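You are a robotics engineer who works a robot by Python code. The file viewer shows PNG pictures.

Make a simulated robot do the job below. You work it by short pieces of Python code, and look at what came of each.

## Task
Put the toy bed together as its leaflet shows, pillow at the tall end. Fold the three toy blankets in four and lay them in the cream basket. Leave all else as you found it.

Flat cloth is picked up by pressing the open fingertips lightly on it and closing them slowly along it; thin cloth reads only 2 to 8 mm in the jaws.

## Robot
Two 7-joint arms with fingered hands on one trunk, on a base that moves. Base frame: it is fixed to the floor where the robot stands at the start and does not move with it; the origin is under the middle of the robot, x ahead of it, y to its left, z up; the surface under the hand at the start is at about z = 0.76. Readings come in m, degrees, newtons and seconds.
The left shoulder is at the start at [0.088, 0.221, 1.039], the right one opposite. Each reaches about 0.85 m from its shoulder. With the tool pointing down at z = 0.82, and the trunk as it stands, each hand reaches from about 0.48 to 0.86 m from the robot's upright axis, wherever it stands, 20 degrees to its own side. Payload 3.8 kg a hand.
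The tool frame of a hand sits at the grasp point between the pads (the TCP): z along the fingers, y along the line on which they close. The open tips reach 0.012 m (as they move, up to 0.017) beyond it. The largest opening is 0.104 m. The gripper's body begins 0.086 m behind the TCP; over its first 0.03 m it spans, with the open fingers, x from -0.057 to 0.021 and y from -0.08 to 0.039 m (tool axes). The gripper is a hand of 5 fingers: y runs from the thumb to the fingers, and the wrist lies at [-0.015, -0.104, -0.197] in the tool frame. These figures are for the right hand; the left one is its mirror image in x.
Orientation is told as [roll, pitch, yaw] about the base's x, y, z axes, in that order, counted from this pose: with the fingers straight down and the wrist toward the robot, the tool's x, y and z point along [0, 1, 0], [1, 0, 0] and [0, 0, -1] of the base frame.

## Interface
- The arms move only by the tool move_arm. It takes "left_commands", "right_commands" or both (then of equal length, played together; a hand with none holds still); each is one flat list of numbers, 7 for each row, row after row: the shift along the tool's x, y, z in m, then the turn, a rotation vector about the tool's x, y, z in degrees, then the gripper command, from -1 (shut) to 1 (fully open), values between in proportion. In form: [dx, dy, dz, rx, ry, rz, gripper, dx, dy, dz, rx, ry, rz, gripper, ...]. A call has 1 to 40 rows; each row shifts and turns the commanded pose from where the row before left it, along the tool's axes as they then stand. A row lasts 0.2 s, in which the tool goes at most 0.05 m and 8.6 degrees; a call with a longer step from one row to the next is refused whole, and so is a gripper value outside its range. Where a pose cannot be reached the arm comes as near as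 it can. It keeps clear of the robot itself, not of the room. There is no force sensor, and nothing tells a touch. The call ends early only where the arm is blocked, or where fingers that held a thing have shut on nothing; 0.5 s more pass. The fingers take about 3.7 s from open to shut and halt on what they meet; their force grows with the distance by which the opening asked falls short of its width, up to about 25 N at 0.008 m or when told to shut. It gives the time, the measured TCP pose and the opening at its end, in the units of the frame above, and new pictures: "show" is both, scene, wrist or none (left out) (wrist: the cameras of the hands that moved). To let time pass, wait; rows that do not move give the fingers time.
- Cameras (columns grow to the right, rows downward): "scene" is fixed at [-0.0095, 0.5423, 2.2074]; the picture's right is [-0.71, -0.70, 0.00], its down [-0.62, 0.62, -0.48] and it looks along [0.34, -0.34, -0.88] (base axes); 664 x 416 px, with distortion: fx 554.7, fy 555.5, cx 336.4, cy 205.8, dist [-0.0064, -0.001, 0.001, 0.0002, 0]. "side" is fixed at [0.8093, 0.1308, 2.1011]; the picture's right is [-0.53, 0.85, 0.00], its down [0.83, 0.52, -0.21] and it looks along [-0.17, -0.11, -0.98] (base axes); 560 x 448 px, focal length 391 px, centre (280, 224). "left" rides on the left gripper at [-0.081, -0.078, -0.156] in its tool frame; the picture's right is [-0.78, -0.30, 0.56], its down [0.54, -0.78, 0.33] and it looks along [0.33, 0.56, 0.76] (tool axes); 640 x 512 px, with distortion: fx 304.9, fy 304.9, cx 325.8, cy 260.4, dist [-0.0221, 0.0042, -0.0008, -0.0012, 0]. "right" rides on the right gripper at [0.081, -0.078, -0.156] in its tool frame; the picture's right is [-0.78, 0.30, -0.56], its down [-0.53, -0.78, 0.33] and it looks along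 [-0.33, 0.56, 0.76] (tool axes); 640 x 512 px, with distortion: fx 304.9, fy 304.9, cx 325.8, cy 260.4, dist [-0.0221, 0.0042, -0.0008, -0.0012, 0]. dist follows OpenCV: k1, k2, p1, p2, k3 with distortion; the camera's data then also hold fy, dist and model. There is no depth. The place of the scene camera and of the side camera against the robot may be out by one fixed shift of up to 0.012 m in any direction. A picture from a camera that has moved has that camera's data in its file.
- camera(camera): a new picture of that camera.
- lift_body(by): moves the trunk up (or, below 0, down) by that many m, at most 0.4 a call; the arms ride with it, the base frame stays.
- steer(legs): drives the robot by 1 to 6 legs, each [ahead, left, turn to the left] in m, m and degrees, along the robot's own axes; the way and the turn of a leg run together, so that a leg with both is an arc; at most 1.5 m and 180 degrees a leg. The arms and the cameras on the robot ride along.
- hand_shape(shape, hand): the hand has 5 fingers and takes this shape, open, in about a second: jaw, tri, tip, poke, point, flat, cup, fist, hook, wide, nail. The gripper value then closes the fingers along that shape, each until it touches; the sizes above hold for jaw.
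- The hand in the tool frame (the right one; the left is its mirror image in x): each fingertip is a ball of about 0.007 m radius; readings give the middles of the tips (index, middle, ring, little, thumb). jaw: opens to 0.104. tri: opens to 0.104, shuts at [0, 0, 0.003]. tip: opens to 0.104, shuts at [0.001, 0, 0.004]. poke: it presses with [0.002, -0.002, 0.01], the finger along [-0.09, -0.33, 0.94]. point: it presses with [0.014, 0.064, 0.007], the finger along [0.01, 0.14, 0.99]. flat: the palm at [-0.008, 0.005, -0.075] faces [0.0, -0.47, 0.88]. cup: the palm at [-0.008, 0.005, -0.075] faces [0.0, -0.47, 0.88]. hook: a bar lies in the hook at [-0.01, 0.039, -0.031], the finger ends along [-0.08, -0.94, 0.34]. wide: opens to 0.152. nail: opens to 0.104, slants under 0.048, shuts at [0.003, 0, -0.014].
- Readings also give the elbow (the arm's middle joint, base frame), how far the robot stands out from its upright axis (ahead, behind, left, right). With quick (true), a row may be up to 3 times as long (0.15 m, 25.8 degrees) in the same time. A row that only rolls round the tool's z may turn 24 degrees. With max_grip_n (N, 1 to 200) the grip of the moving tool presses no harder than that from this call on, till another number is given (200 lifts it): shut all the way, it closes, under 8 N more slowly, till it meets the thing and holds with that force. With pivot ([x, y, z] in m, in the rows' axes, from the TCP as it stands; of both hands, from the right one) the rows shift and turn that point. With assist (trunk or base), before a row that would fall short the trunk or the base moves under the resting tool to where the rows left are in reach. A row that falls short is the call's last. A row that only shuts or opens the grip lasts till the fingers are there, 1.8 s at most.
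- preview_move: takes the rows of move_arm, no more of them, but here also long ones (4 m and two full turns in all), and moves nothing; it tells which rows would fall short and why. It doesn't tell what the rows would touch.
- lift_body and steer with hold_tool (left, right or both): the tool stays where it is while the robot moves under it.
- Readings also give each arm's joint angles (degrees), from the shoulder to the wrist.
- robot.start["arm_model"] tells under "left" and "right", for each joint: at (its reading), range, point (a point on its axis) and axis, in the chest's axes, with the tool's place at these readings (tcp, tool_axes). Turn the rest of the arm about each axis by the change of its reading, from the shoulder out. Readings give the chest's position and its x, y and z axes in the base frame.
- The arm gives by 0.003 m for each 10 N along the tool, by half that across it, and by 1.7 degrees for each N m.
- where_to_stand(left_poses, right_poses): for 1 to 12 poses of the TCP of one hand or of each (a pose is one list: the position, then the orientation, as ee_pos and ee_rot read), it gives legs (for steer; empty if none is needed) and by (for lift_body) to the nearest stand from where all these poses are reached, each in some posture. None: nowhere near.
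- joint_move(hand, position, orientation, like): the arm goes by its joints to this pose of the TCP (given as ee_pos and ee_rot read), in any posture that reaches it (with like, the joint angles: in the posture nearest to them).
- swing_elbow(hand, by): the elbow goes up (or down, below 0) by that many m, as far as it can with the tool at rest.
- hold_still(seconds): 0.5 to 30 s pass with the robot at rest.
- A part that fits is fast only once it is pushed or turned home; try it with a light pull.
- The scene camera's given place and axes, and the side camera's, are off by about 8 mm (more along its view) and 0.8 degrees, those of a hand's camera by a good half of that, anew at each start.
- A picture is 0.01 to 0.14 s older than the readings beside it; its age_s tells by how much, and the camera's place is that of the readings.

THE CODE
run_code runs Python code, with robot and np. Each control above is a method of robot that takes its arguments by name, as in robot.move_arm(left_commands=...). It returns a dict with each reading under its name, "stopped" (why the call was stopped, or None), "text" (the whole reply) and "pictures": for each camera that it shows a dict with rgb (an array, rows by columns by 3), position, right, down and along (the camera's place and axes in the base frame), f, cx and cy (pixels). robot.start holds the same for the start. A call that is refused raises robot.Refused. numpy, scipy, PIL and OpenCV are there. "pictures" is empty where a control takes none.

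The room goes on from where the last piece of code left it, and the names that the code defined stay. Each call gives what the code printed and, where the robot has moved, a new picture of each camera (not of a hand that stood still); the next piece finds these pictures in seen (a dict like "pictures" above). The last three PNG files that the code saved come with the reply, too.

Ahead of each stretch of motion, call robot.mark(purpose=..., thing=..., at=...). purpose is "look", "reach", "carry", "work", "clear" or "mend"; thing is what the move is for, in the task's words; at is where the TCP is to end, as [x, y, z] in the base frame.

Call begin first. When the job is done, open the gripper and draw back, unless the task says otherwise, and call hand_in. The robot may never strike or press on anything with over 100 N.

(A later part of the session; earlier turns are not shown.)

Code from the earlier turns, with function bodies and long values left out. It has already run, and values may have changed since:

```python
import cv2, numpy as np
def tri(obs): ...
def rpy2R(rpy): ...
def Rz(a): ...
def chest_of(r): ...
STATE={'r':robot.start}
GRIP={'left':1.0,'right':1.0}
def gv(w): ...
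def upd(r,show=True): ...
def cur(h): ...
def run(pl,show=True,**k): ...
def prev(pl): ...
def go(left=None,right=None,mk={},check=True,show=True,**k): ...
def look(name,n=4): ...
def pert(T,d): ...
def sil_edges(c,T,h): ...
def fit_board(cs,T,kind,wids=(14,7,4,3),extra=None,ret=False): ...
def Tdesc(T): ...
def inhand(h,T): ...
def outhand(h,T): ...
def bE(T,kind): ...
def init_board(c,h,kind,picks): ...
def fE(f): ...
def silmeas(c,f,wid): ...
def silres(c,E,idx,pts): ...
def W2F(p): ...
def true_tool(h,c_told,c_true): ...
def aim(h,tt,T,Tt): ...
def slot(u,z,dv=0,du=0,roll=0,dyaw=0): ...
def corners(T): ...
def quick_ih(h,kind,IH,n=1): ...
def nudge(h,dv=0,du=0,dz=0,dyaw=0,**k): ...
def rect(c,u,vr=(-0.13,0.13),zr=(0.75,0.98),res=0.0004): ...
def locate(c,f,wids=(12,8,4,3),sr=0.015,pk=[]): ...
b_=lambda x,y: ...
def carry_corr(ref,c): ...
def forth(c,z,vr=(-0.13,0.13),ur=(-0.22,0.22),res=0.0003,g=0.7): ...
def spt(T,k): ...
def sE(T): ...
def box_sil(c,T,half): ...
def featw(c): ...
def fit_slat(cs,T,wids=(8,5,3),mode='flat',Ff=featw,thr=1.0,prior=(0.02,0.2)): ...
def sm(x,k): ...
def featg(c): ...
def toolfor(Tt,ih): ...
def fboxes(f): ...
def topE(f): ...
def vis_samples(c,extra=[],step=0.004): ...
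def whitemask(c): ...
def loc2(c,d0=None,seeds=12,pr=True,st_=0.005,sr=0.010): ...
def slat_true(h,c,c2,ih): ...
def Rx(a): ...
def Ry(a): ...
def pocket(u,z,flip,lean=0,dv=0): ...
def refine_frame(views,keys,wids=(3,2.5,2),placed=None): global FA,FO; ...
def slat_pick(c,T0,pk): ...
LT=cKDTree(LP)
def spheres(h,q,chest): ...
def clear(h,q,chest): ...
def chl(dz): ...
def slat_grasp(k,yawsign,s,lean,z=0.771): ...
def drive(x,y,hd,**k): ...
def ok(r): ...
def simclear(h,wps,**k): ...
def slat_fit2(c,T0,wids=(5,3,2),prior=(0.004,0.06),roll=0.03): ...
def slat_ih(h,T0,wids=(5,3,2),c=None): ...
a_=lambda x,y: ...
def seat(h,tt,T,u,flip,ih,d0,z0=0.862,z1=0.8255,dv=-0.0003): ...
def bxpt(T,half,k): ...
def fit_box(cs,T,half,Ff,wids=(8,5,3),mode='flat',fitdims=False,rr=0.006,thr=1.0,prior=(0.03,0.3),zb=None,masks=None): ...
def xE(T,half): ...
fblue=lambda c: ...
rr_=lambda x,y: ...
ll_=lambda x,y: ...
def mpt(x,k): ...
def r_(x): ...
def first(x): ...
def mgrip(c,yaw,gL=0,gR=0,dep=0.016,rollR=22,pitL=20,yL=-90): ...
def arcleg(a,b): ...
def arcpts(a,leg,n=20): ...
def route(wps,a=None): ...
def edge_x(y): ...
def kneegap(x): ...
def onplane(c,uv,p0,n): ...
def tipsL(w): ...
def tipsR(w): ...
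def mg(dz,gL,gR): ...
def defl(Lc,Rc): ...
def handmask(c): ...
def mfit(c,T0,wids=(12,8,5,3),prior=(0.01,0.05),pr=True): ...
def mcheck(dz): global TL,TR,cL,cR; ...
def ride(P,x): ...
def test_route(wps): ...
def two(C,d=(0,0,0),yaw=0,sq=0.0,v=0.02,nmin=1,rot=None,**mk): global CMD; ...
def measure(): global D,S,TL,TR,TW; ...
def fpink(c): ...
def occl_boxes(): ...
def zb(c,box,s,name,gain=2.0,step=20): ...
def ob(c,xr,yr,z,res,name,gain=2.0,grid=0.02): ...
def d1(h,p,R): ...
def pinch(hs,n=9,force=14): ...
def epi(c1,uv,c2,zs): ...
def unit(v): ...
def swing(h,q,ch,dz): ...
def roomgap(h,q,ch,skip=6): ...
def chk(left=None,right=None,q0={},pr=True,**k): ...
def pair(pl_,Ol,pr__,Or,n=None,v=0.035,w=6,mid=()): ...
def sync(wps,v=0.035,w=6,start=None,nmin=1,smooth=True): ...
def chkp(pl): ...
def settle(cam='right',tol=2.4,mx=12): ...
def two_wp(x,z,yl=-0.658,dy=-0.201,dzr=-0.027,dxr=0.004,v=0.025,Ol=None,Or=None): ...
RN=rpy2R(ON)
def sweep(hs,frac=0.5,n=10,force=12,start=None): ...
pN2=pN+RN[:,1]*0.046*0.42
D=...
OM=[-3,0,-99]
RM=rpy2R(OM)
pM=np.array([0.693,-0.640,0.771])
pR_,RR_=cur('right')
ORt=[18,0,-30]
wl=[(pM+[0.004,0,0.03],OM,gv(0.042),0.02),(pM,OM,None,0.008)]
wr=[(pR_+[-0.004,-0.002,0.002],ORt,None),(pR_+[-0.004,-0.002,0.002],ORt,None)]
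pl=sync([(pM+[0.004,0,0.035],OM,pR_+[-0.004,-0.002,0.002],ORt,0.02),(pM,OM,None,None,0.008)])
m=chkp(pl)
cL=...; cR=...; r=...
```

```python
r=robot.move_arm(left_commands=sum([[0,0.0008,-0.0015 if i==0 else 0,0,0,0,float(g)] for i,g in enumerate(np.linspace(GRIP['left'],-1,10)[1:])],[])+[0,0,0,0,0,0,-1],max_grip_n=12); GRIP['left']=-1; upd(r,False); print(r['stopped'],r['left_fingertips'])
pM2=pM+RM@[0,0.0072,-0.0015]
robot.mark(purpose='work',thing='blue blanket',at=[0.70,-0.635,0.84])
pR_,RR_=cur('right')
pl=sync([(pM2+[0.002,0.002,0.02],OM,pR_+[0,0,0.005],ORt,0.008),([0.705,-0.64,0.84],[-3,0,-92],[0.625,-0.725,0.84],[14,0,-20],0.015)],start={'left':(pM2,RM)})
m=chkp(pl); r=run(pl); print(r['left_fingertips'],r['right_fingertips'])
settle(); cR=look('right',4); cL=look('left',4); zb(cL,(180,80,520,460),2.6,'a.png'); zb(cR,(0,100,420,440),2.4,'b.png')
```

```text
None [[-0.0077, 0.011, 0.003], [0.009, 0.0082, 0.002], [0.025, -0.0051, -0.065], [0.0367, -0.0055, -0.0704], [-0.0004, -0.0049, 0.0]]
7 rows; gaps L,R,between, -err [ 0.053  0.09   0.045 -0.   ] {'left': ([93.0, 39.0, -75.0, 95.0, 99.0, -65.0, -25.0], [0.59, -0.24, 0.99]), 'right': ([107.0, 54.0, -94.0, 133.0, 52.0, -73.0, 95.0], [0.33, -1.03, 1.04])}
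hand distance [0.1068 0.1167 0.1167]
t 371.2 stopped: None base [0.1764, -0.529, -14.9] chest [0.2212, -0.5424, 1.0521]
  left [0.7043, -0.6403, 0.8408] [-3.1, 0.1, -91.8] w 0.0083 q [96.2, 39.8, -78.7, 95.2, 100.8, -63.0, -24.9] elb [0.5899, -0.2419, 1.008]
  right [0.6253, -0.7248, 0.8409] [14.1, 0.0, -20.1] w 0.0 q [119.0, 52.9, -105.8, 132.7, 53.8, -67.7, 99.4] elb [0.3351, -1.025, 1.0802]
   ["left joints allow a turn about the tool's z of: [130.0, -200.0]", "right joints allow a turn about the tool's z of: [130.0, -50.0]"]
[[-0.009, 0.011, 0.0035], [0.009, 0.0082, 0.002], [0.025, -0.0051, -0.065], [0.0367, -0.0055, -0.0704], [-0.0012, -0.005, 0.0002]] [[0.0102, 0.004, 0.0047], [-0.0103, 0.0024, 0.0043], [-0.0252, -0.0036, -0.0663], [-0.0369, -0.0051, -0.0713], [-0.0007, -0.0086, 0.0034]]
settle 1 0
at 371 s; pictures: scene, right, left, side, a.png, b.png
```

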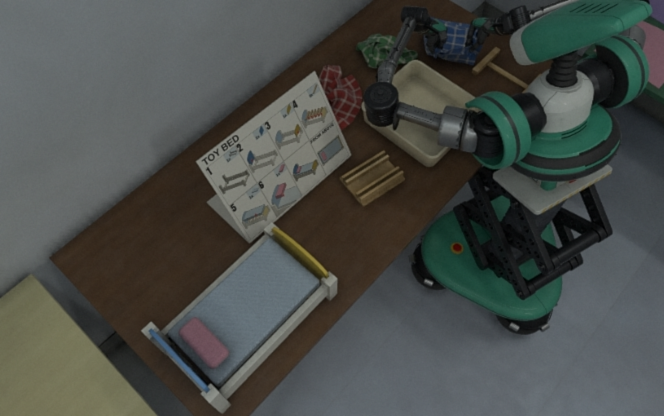

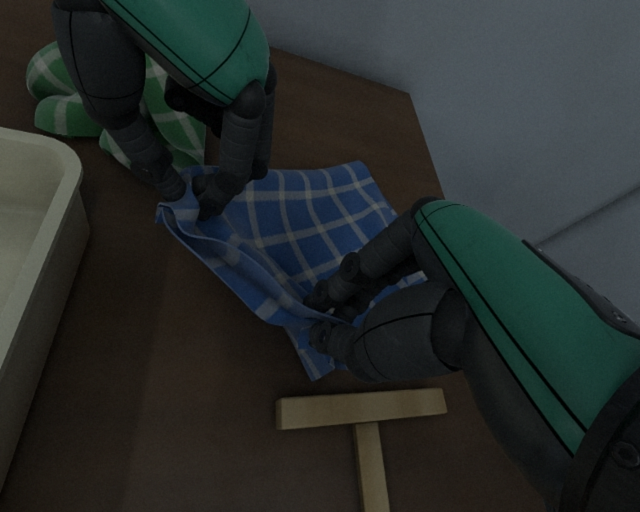

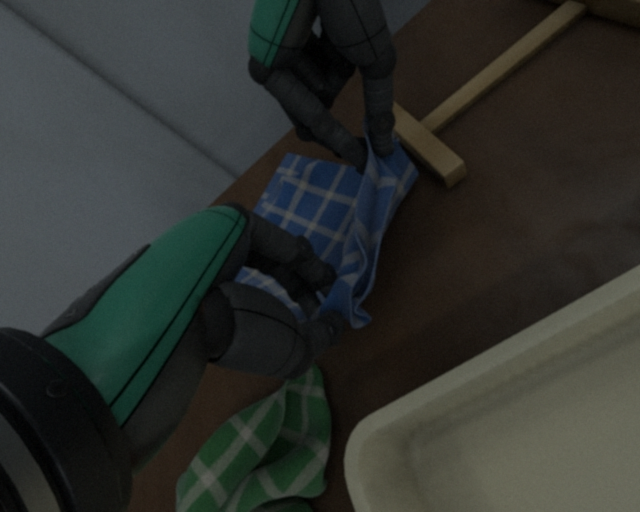

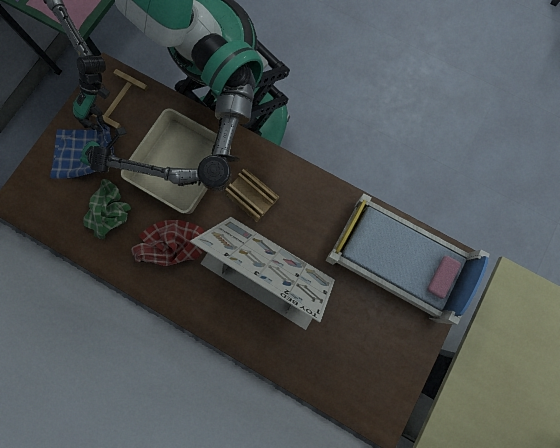

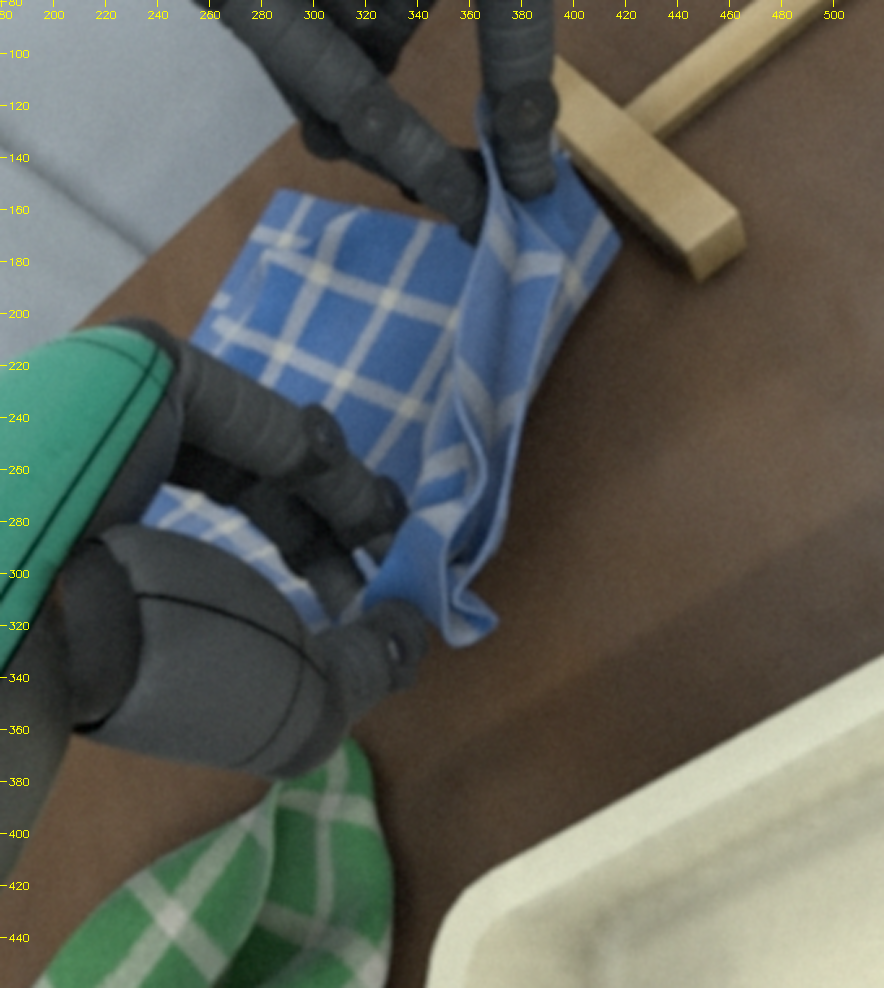

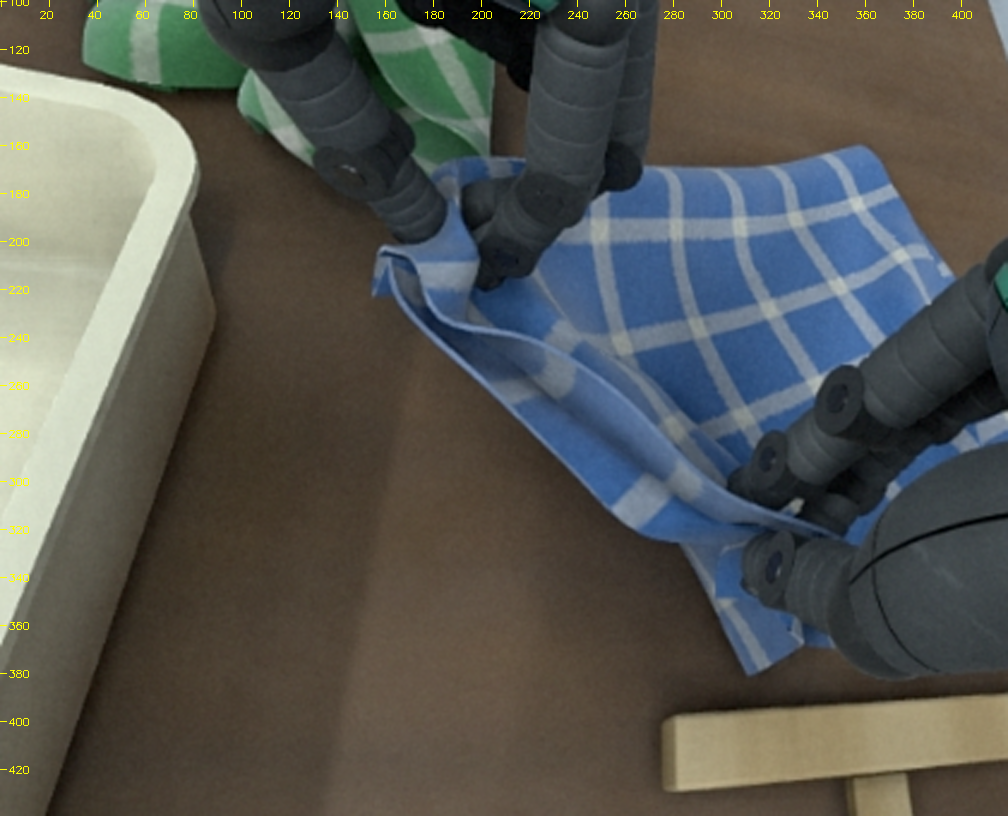

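```python
def relpair(c,hd,z,half=0.064,Ol=(-4,-12,-52),Or=(5,-12,28),v=0.025,dz=0,dx=0):
    Rm=Rz(hd); c=np.r_[c,z]
    return (c+Rm@[dx/2,half,dz/2],Rm@rpy2R(list(Ol)),c+Rm@[-dx/2,-half,-dz/2],Rm@rpy2R(list(Or)),v)
pl=sync([relpair([0.675,-0.69],-33,0.95,0.061,(-4,-4,-48),(10,-4,24)),relpair([0.645,-0.655],-15,1.11)])
m=chkp(pl)
robot.mark(purpose='carry',thing='blue blanket',at=[0.50,-0.375,1.11])
if m[:3].min()>0.008 and prev(pl):
    r=ok(run(pl)); print(r['left_fingertips'],r['right_fingertips'])
```

```text
13 rows; gaps L,R,between, -err [ 0.099  0.146  0.05  -0.   ] {'left': ([116.0, 50.0, -60.0, 108.0, 103.0, -74.0, 14.0], [0.56, -0.19, 1.09]), 'right': ([129.0, 52.0, -72.0, 116.0, 91.0, -75.0, 44.0], [0.32, -1.02, 1.13])}
hand distance [0.1157 0.128  0.128 ]
13 rows: ['every row is in reach']
t 374.3 stopped: None base [0.1763, -0.529, -14.9] chest [0.2207, -0.5423, 1.0523]
  left [0.6608, -0.5935, 1.1091] [-3.9, -12.0, -66.9] w 0.0065 q [119.8, 51.7, -64.9, 108.5, 105.4, -71.7, 13.1] elb [0.556, -0.1831, 1.103]
  right [0.6268, -0.7147, 1.1096] [5.1, -12.0, 13.2] w 0.0 q [140.7, 53.2, -85.1, 116.5, 95.9, -68.4, 44.1] elb [0.301, -1.016, 1.1579]
   ["left joints allow a turn about the tool's z of: [110.0, -170.0]", "right joints allow a turn about the tool's z of: [160.0, -140.0]"]
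[[-0.0104, 0.0132, 0.0049], [0.0089, 0.0088, 0.0034], [0.025, -0.0051, -0.065], [0.0367, -0.0055, -0.0704], [-0.0023, -0.0039, 0.0007]] [[0.0109, 0.0056, 0.0056], [-0.0103, 0.0024, 0.0043], [-0.0252, -0.0036, -0.0663], [-0.0369, -0.0051, -0.0713], [0.0012, -0.0091, 0.0027]]
at 374 s; pictures: scene, right, left, side
```

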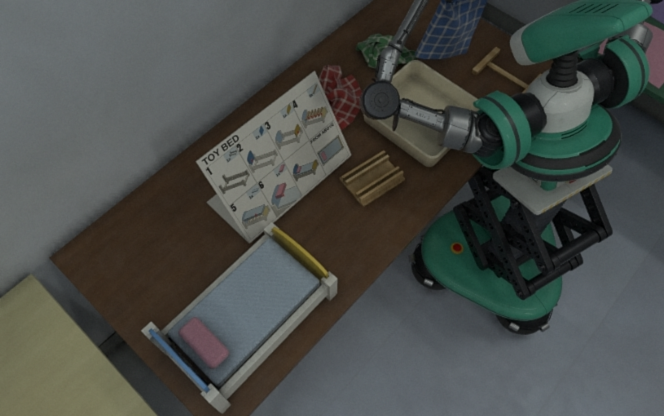

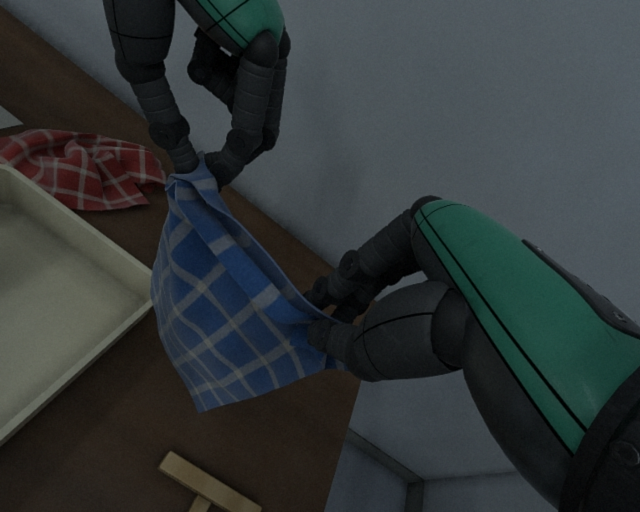

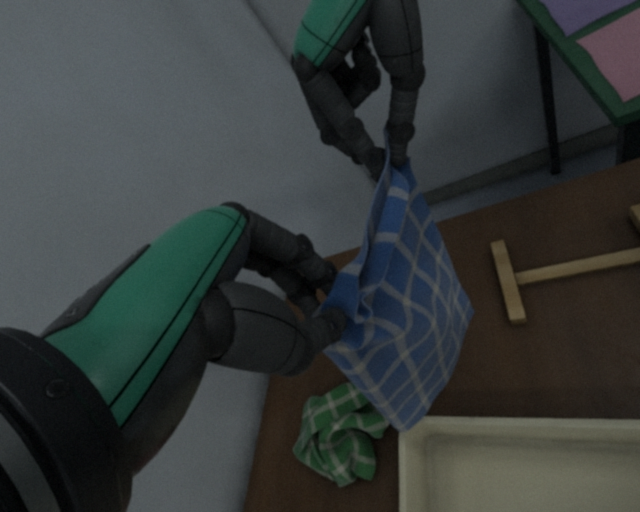

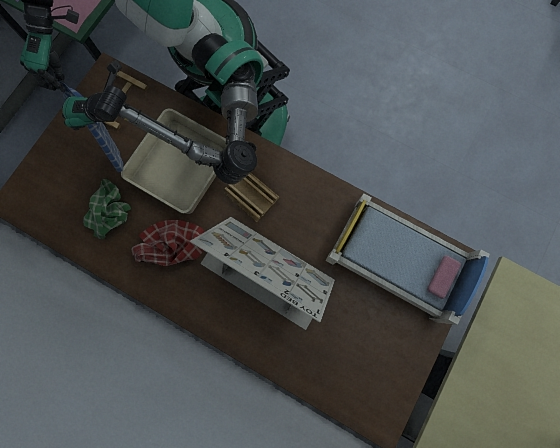

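```python
settle(); cR=look('right',4); cL=look('left',4); D=look('side',6); S=look('scene',4)
zb(cL,(300,120,500,450),3,'a.png'); zb(cR,(130,130,380,430),3.3,'b.png'); zb(D,(50,70,140,185),8.5,'c.png',1.7,10)
```

```text
settle 0 0
at 376 s; pictures: a.png, b.png, c.png
```

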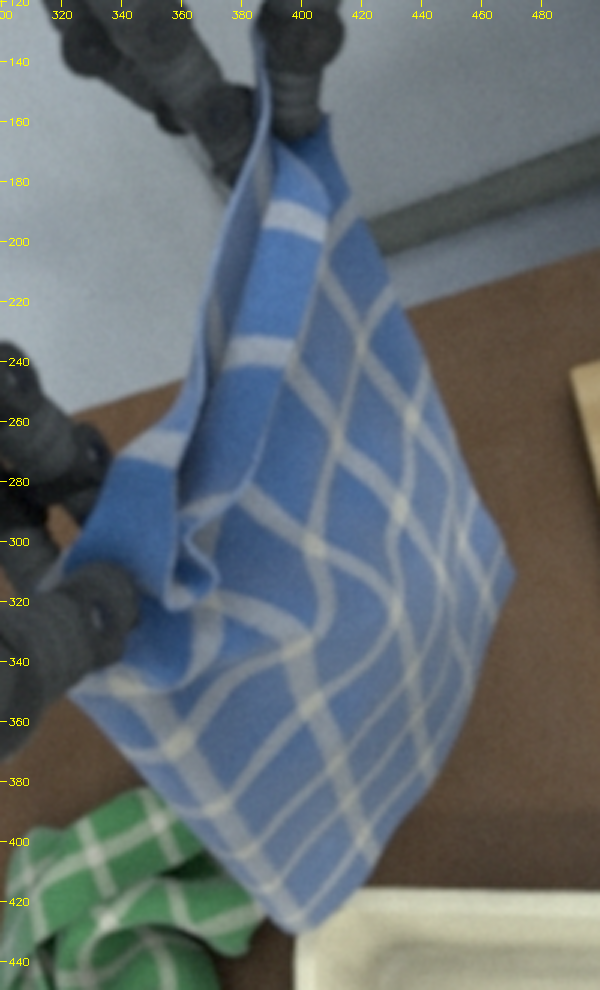

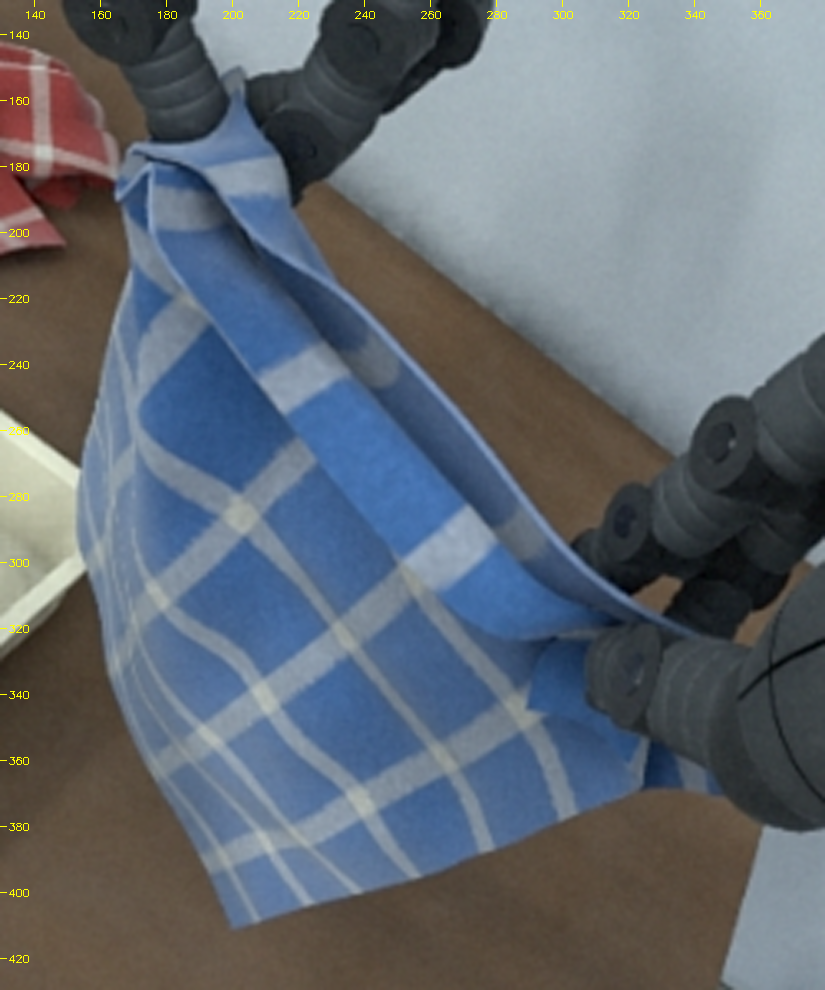

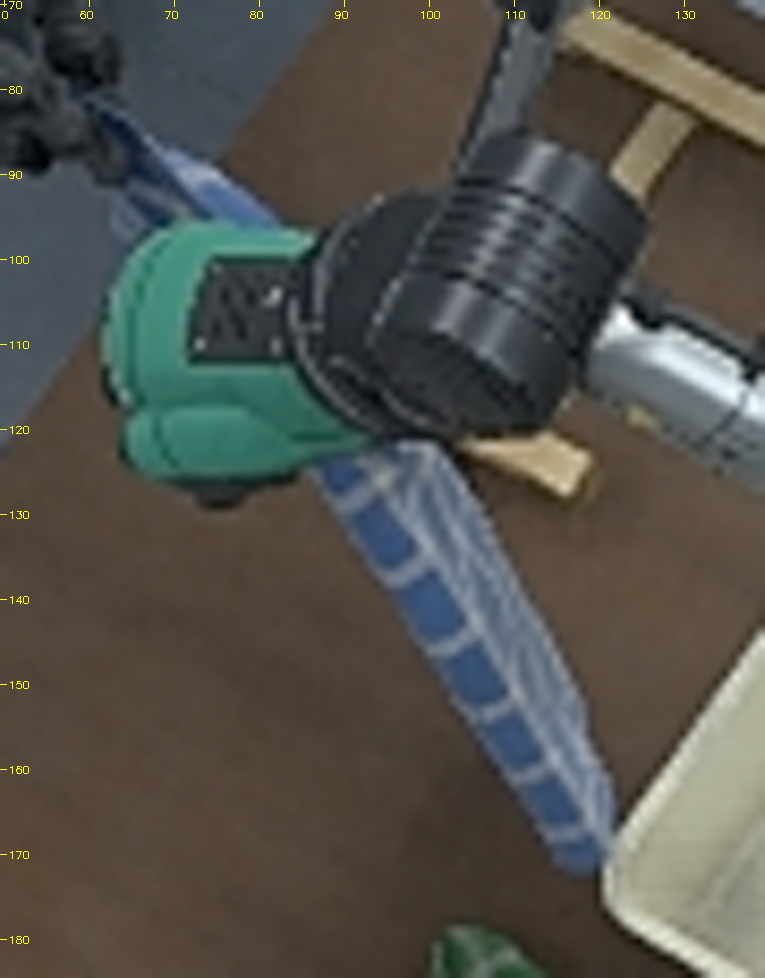

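```python
print(tri([(cL,(471,310)),(cR,(200,410.5))]),tri([(cL,(400,431)),(D,(118,172))]))
legs,pts=route([(0.02,-0.445,2)]); print(legs)
r=STATE['r']; b0=np.array(r['robot x, y, heading']); ch0=chest_of(r)
SL,sl_=spheres('left',r['left_joint angles'],ch0); SR,sr_=spheres('right',r['right_joint angles'],ch0)
A=np.r_[SL,SR]; ra=np.r_[sl_,sr_]; lf=min((LT.query(ride(A,x))[0]-ra).min() for x in pts); print('leaflet',lf,[ride(np.array(r[h+'_ee_pos']),pts[-1]).round(3) for h in('left','right')])
if lf>0.03: r=ok(upd(robot.steer(legs=legs)))
```

```text
(array([ 0.62851311, -0.71000353,  0.83211119]), [[1.6, 0.3], [1.5, -1.3]]) (array([ 0.7236245 , -0.5563089 ,  0.86131684]), [[-3.6, -4.3], [1.9, -0.1]])
[[-0.16534563495124105, 0.06614970436973137, 16.9]]
leaflet 0.17021125283847433 [array([ 0.502, -0.366,  1.109]), array([ 0.505, -0.492,  1.11 ])]
t 378.1 stopped: None base [0.0187, -0.4465, 1.9] chest [0.0661, -0.444, 1.0526]
  left [0.5019, -0.3661, 1.1112] [-3.9, -12.0, -50.2] w 0.0065 q [119.9, 51.6, -64.9, 108.4, 105.5, -71.9, 13.2] elb [0.2849, -0.0039, 1.1041]
  right [0.5043, -0.4918, 1.1109] [5.1, -12.1, 30.0] w 0.0 q [140.7, 53.2, -85.0, 116.5, 95.9, -68.4, 44.1] elb [0.2809, -0.875, 1.158]
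at 378 s; pictures: scene, right, left, side
```

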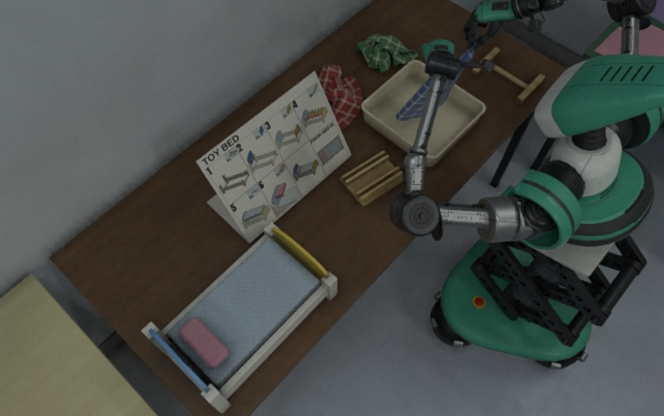

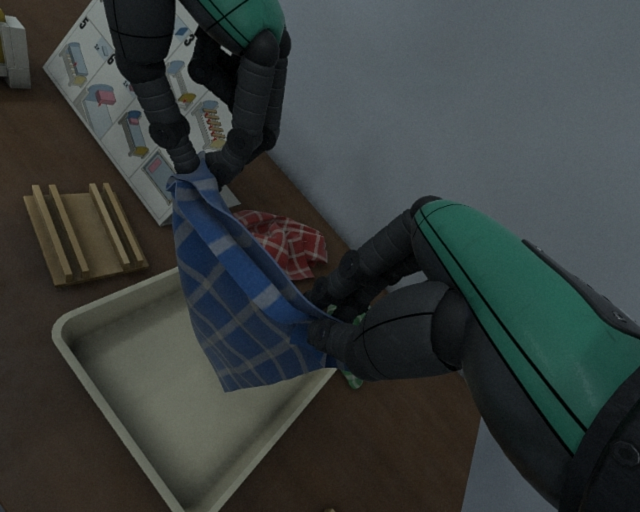

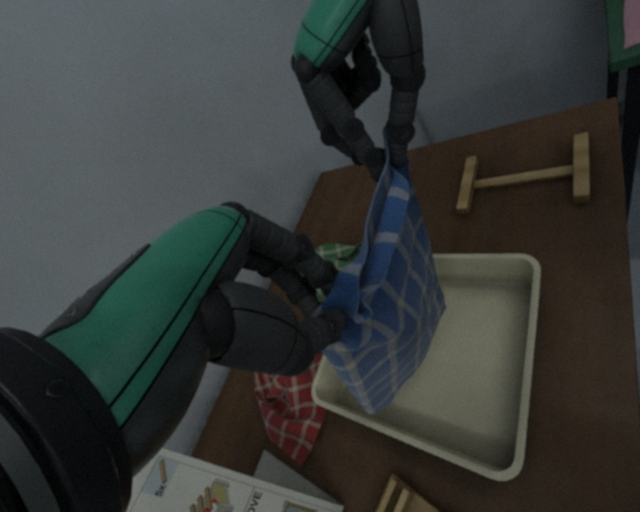

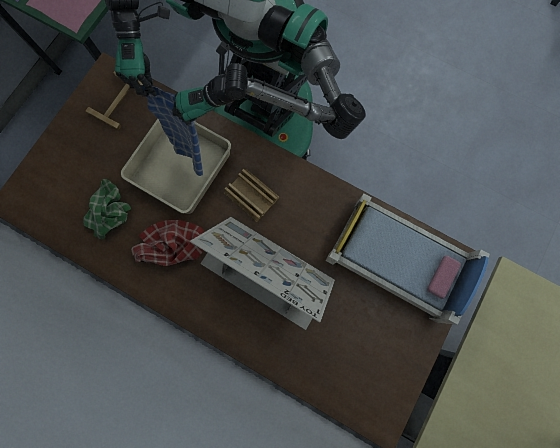

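```python
settle(); cR=look('right',4); cL=look('left',4); D=look('side',10); S=look('scene',4)
zb(D,(135,80,225,190),9.5,'c.png',1.7,10); ob(cR,(0.38,0.78),(-0.64,-0.24),0.83,0.0005,'a.png',1.6,0.05); zb(cL,(290,230,560,500),3.5,'b.png',1.6)
```

```text
settle 0 0
at 380 s; pictures: c.png, a.png, b.png
```

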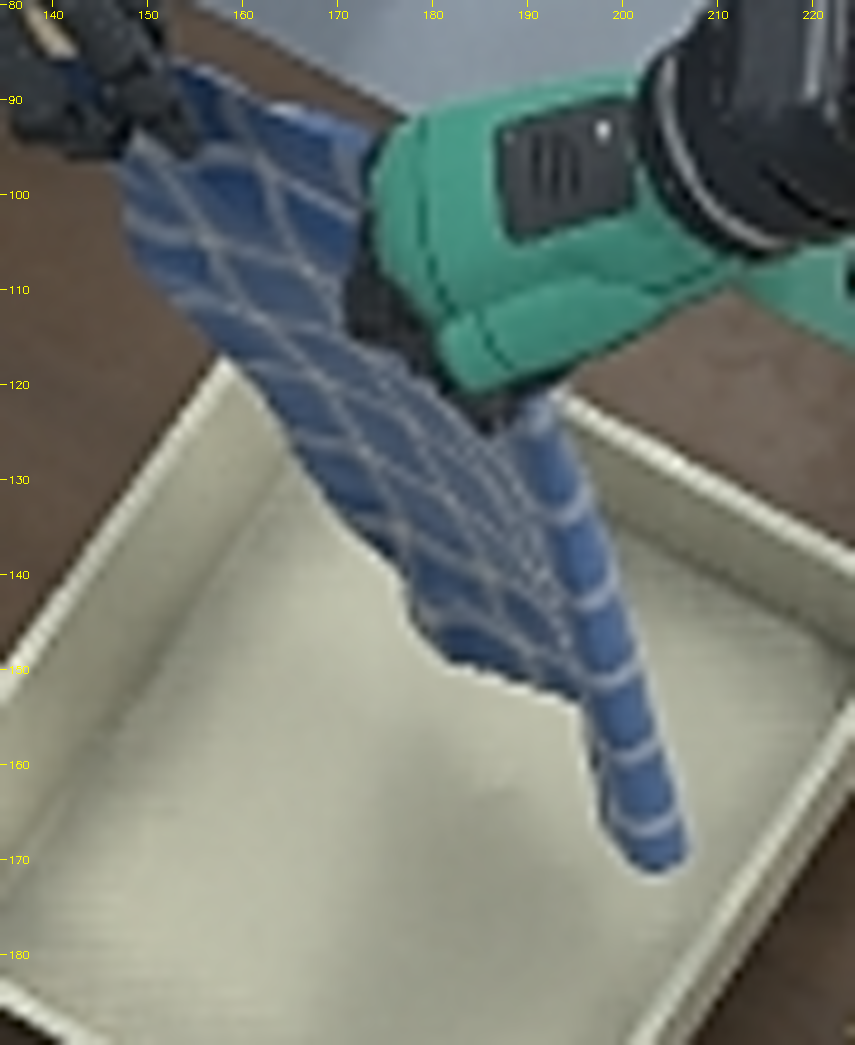

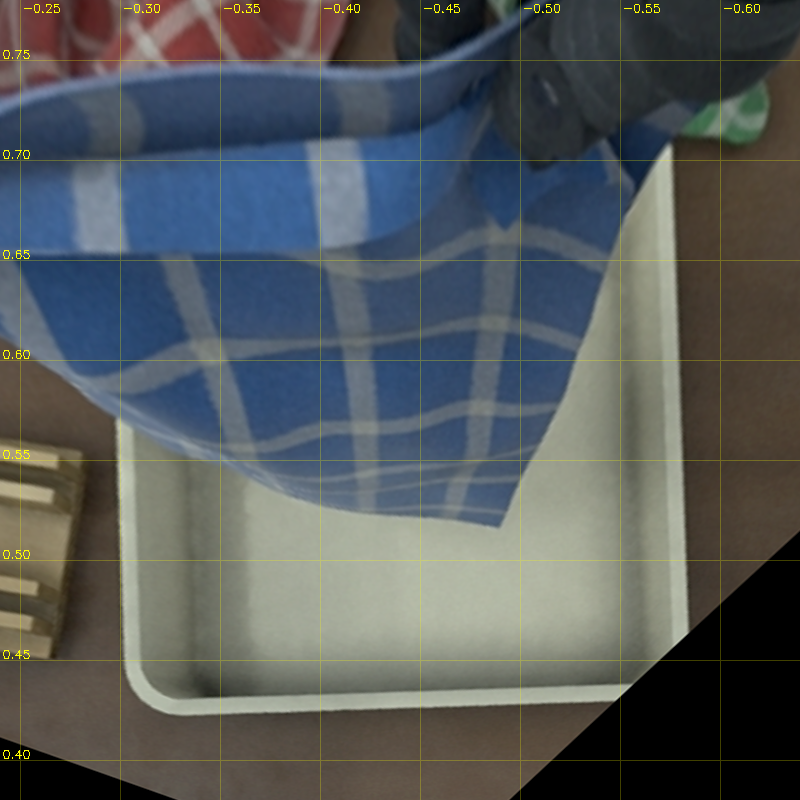

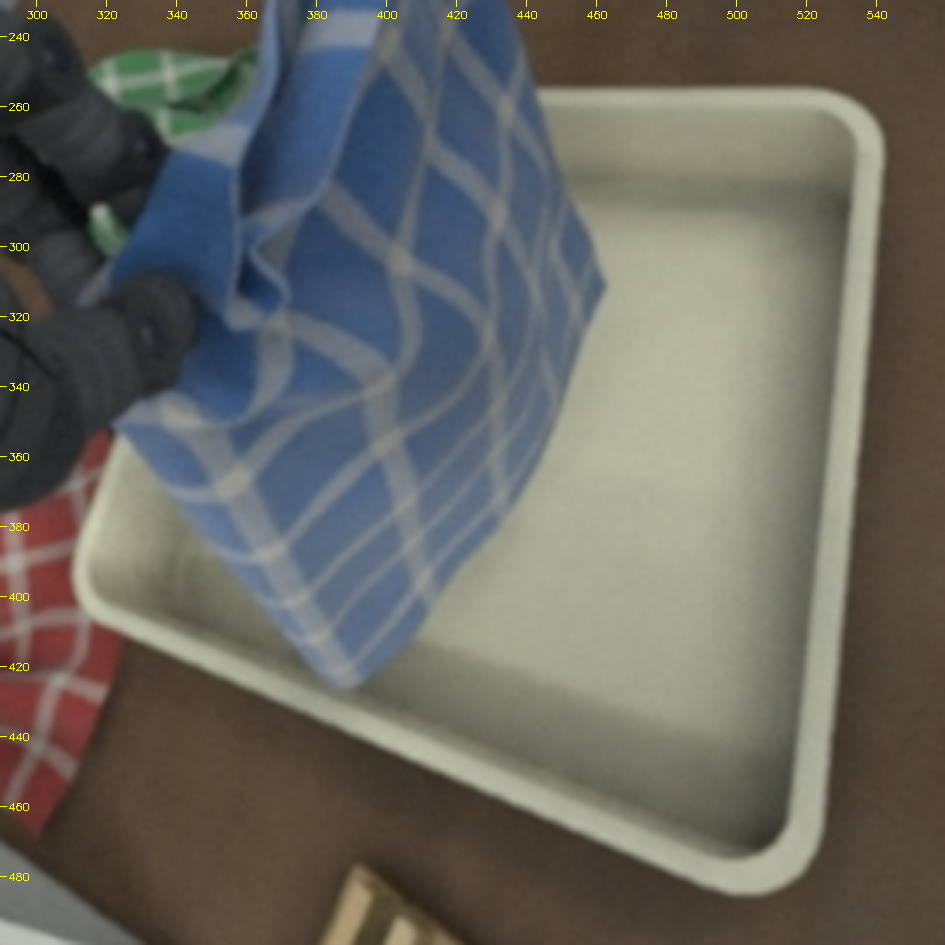

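```python
OlB,OrB=(-10,-12,-24),(7,-12,28)
def bp(x,z,v=0.02,dz=-0.016,dx=0.0,yc=-0.441,half=0.0665,Ol=None,Or=None): return relpair([x,yc],2,z,half,Ol or OlB,Or or OrB,v,dz,dx)
pl=sync([bp(0.487,1.055,0.014),bp(0.54,1.01,0.016),bp(0.68,0.868,0.018)])
m=chkp(pl)
robot.mark(purpose='work',thing='blue blanket',at=[0.68,-0.375,0.86])
if m[:3].min()>0.008 and prev(pl):
    r=ok(run(pl)); print(r['left_fingertips'],r['right_fingertips'])
    settle(); cR=look('right',4); cL=look('left',4); D=look('side',6); S=look('scene',4)
    ob(D,(0.40,0.76),(-0.62,-0.26),0.767,0.0004,'a.png',1.5,0.05); ob(S,(0.40,0.76),(-0.62,-0.26),0.767,0.0004,'b.png',1.5,0.05)
```

```text
22 rows; gaps L,R,between, -err [ 0.118  0.136  0.06  -0.   ] {'left': ([96.0, 41.0, -81.0, 93.0, 65.0, -46.0, 37.0], [0.33, -0.05, 1.01]), 'right': ([100.0, 45.0, -82.0, 93.0, 73.0, -46.0, 26.0], [0.34, -0.84, 1.02])}
hand distance [0.1257 0.1341 0.134 ]
22 rows: ['every row is in reach']
t 384.7 stopped: None base [0.0189, -0.4494, 2.2] chest [0.0677, -0.4454, 1.0538]
  left [0.679, -0.3795, 0.861] [-10.4, -12.1, -22.0] w 0.005 q [99.6, 40.8, -85.1, 92.9, 66.6, -44.1, 38.5] elb [0.3329, -0.0469, 1.021]
  right [0.6836, -0.5057, 0.8754] [7.5, -12.1, 30.0] w 0.0 q [112.3, 44.8, -98.9, 93.2, 79.7, -37.5, 29.2] elb [0.3459, -0.8431, 1.066]
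   ["left joints allow a turn about the tool's z of: [90.0, -140.0]", "right joints allow a turn about the tool's z of: [150.0, -90.0]"]
[[-0.0094, 0.011, 0.0047], [0.0089, 0.0088, 0.0034], [0.025, -0.0051, -0.065], [0.0367, -0.0055, -0.0704], [-0.0046, -0.004, 0.0006]] [[0.0111, 0.0068, 0.0054], [-0.0103, 0.0024, 0.0043], [-0.0252, -0.0036, -0.0663], [-0.0369, -0.0051, -0.0713], [0.001, -0.0077, 0.0027]]
settle 0 0
at 385 s; pictures: scene, right, left, side, a.png, b.png
```

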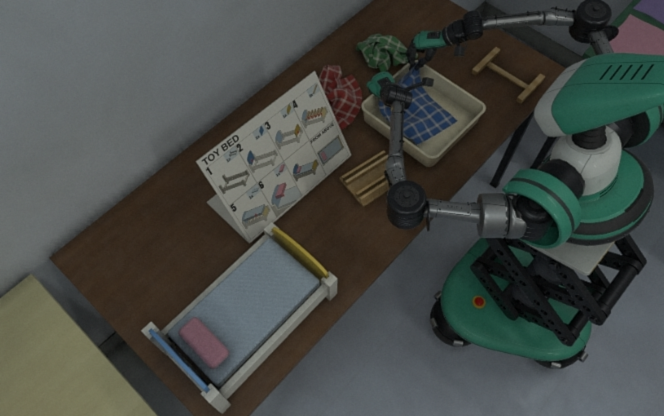

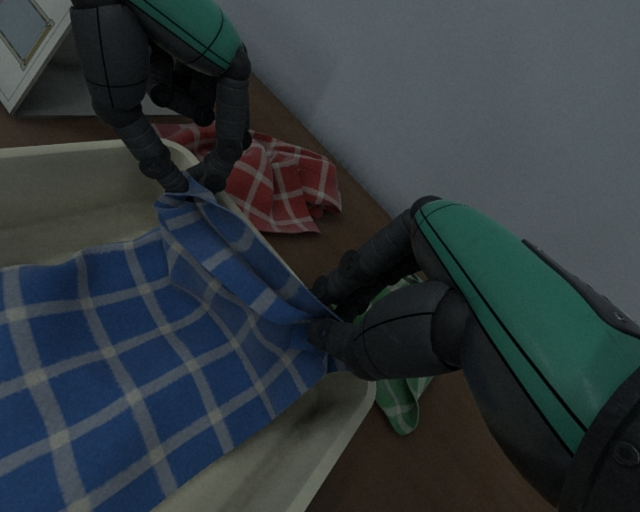

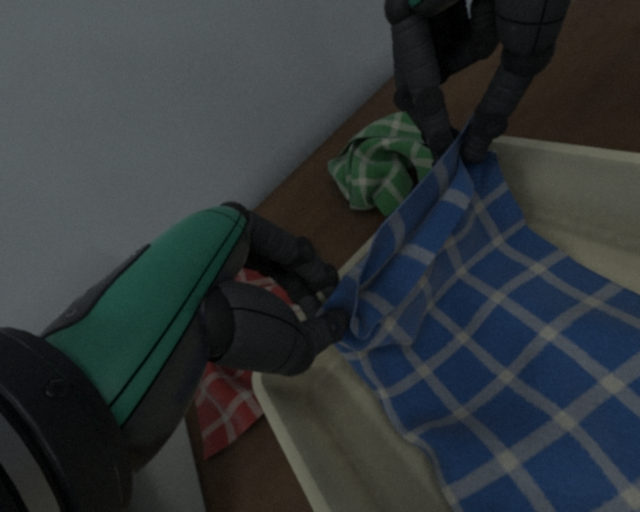

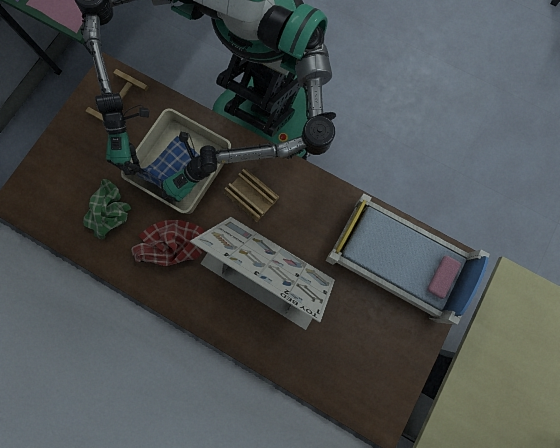

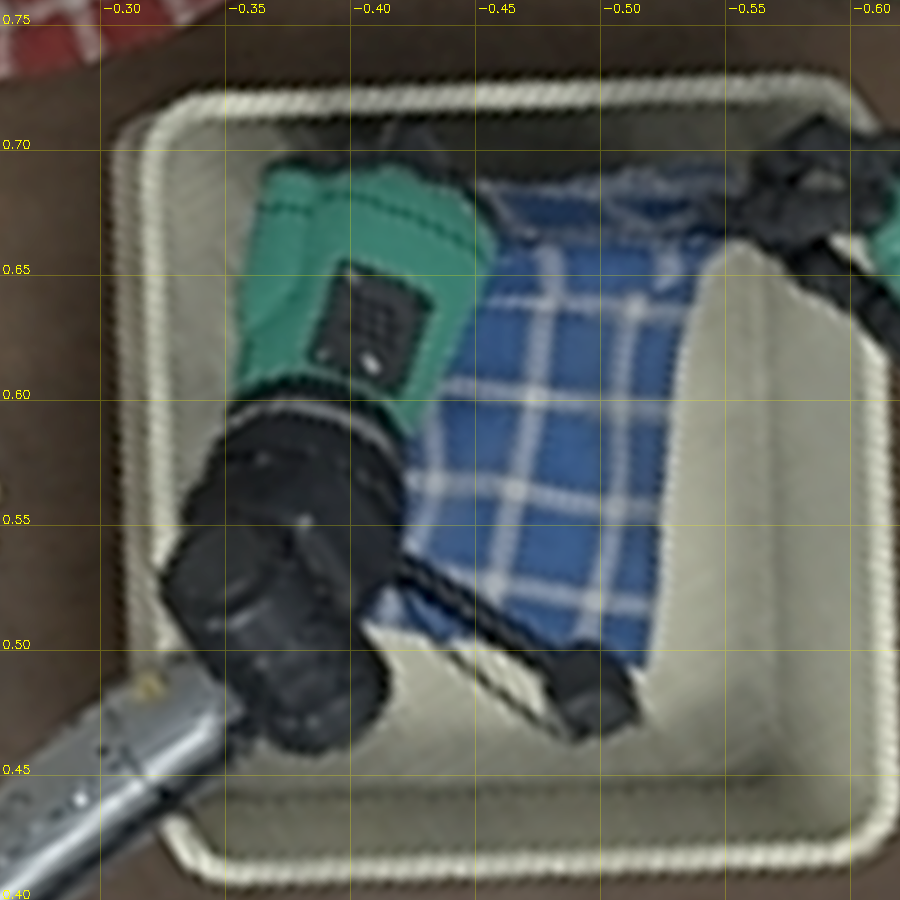

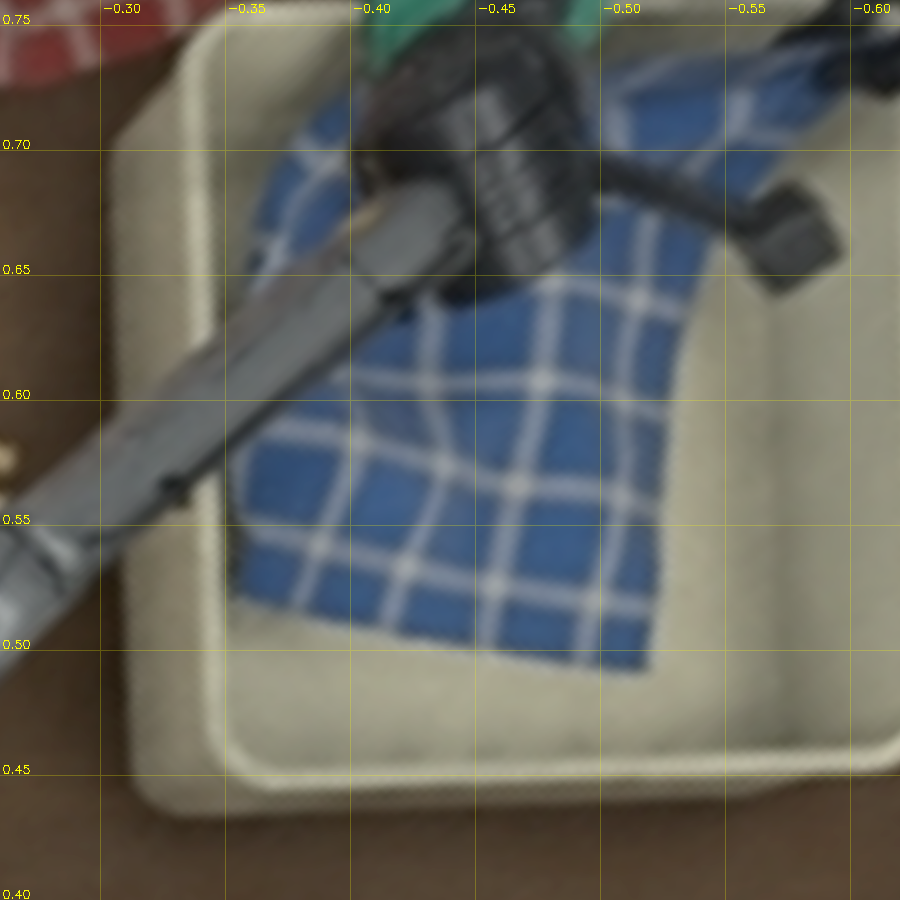

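```python
EL,ER=[-3,-16,-32],[6,-16,22]
pl=sync([([0.615,-0.374,0.858],[-7,-13,-26],[0.60,-0.504,0.872],[7,-13,27],0.018),([0.565,-0.372,0.825],EL,[0.53,-0.501,0.83],ER,0.015),([0.549,-0.372,0.80],EL,[0.508,-0.500,0.798],ER,0.01)])
m=chkp(pl)
robot.mark(purpose='work',thing='blue blanket',at=[0.549,-0.372,0.80])
if m[:3].min()>0.008 and prev(pl):
    r=ok(run(pl)); print(r['left_fingertips'],r['right_fingertips'])
    settle(); cR=look('right',4); cL=look('left',4); D=look('side',6); S=look('scene',4)
    ob(D,(0.40,0.76),(-0.62,-0.26),0.77,0.0004,'a.png',1.5,0.05); zb(cL,(240,120,640,512),2.3,'b.png',1.8); zb(cR,(0,100,400,512),2.3,'c.png',1.8)
```

```text
15 rows; gaps L,R,between, -err [ 0.055  0.051  0.07  -0.   ] {'left': ([85.0, 58.0, -83.0, 124.0, 41.0, -43.0, 48.0], [0.26, 0.01, 0.98]), 'right': ([88.0, 61.0, -90.0, 136.0, 25.0, -55.0, 74.0], [0.28, -0.9, 0.99])}
hand distance [0.1271 0.1344 0.1344]
15 rows: ['every row is in reach']
t 388.2 stopped: None base [0.0189, -0.4494, 2.2] chest [0.0683, -0.4449, 1.0522]
  left [0.5475, -0.3719, 0.7988] [-3.1, -15.7, -32.1] w 0.005 q [92.7, 58.0, -91.0, 124.1, 40.6, -41.3, 52.3] elb [0.267, 0.015, 1.0002]
  right [0.5089, -0.5001, 0.7987] [6.0, -16.2, 22.0] w 0.0 q [101.4, 61.0, -103.4, 136.3, 24.5, -52.7, 80.5] elb [0.287, -0.901, 1.0221]
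   ["left joints allow a turn about the tool's z of: [20.0, -130.0]", "right joints allow a turn about the tool's z of: [110.0, -40.0]"]
[[-0.01, 0.0107, 0.004], [0.0093, 0.0093, 0.0024], [0.025, -0.0051, -0.065], [0.0367, -0.0055, -0.0704], [-0.0051, -0.0039, 0.0017]] [[0.0126, 0.0088, 0.0056], [-0.0103, 0.0024, 0.0043], [-0.0252, -0.0036, -0.0663], [-0.0369, -0.0051, -0.0713], [0.001, -0.0077, 0.0027]]
settle 0 0
at 388 s; pictures: scene, right, left, side, a.png, b.png, c.png
```

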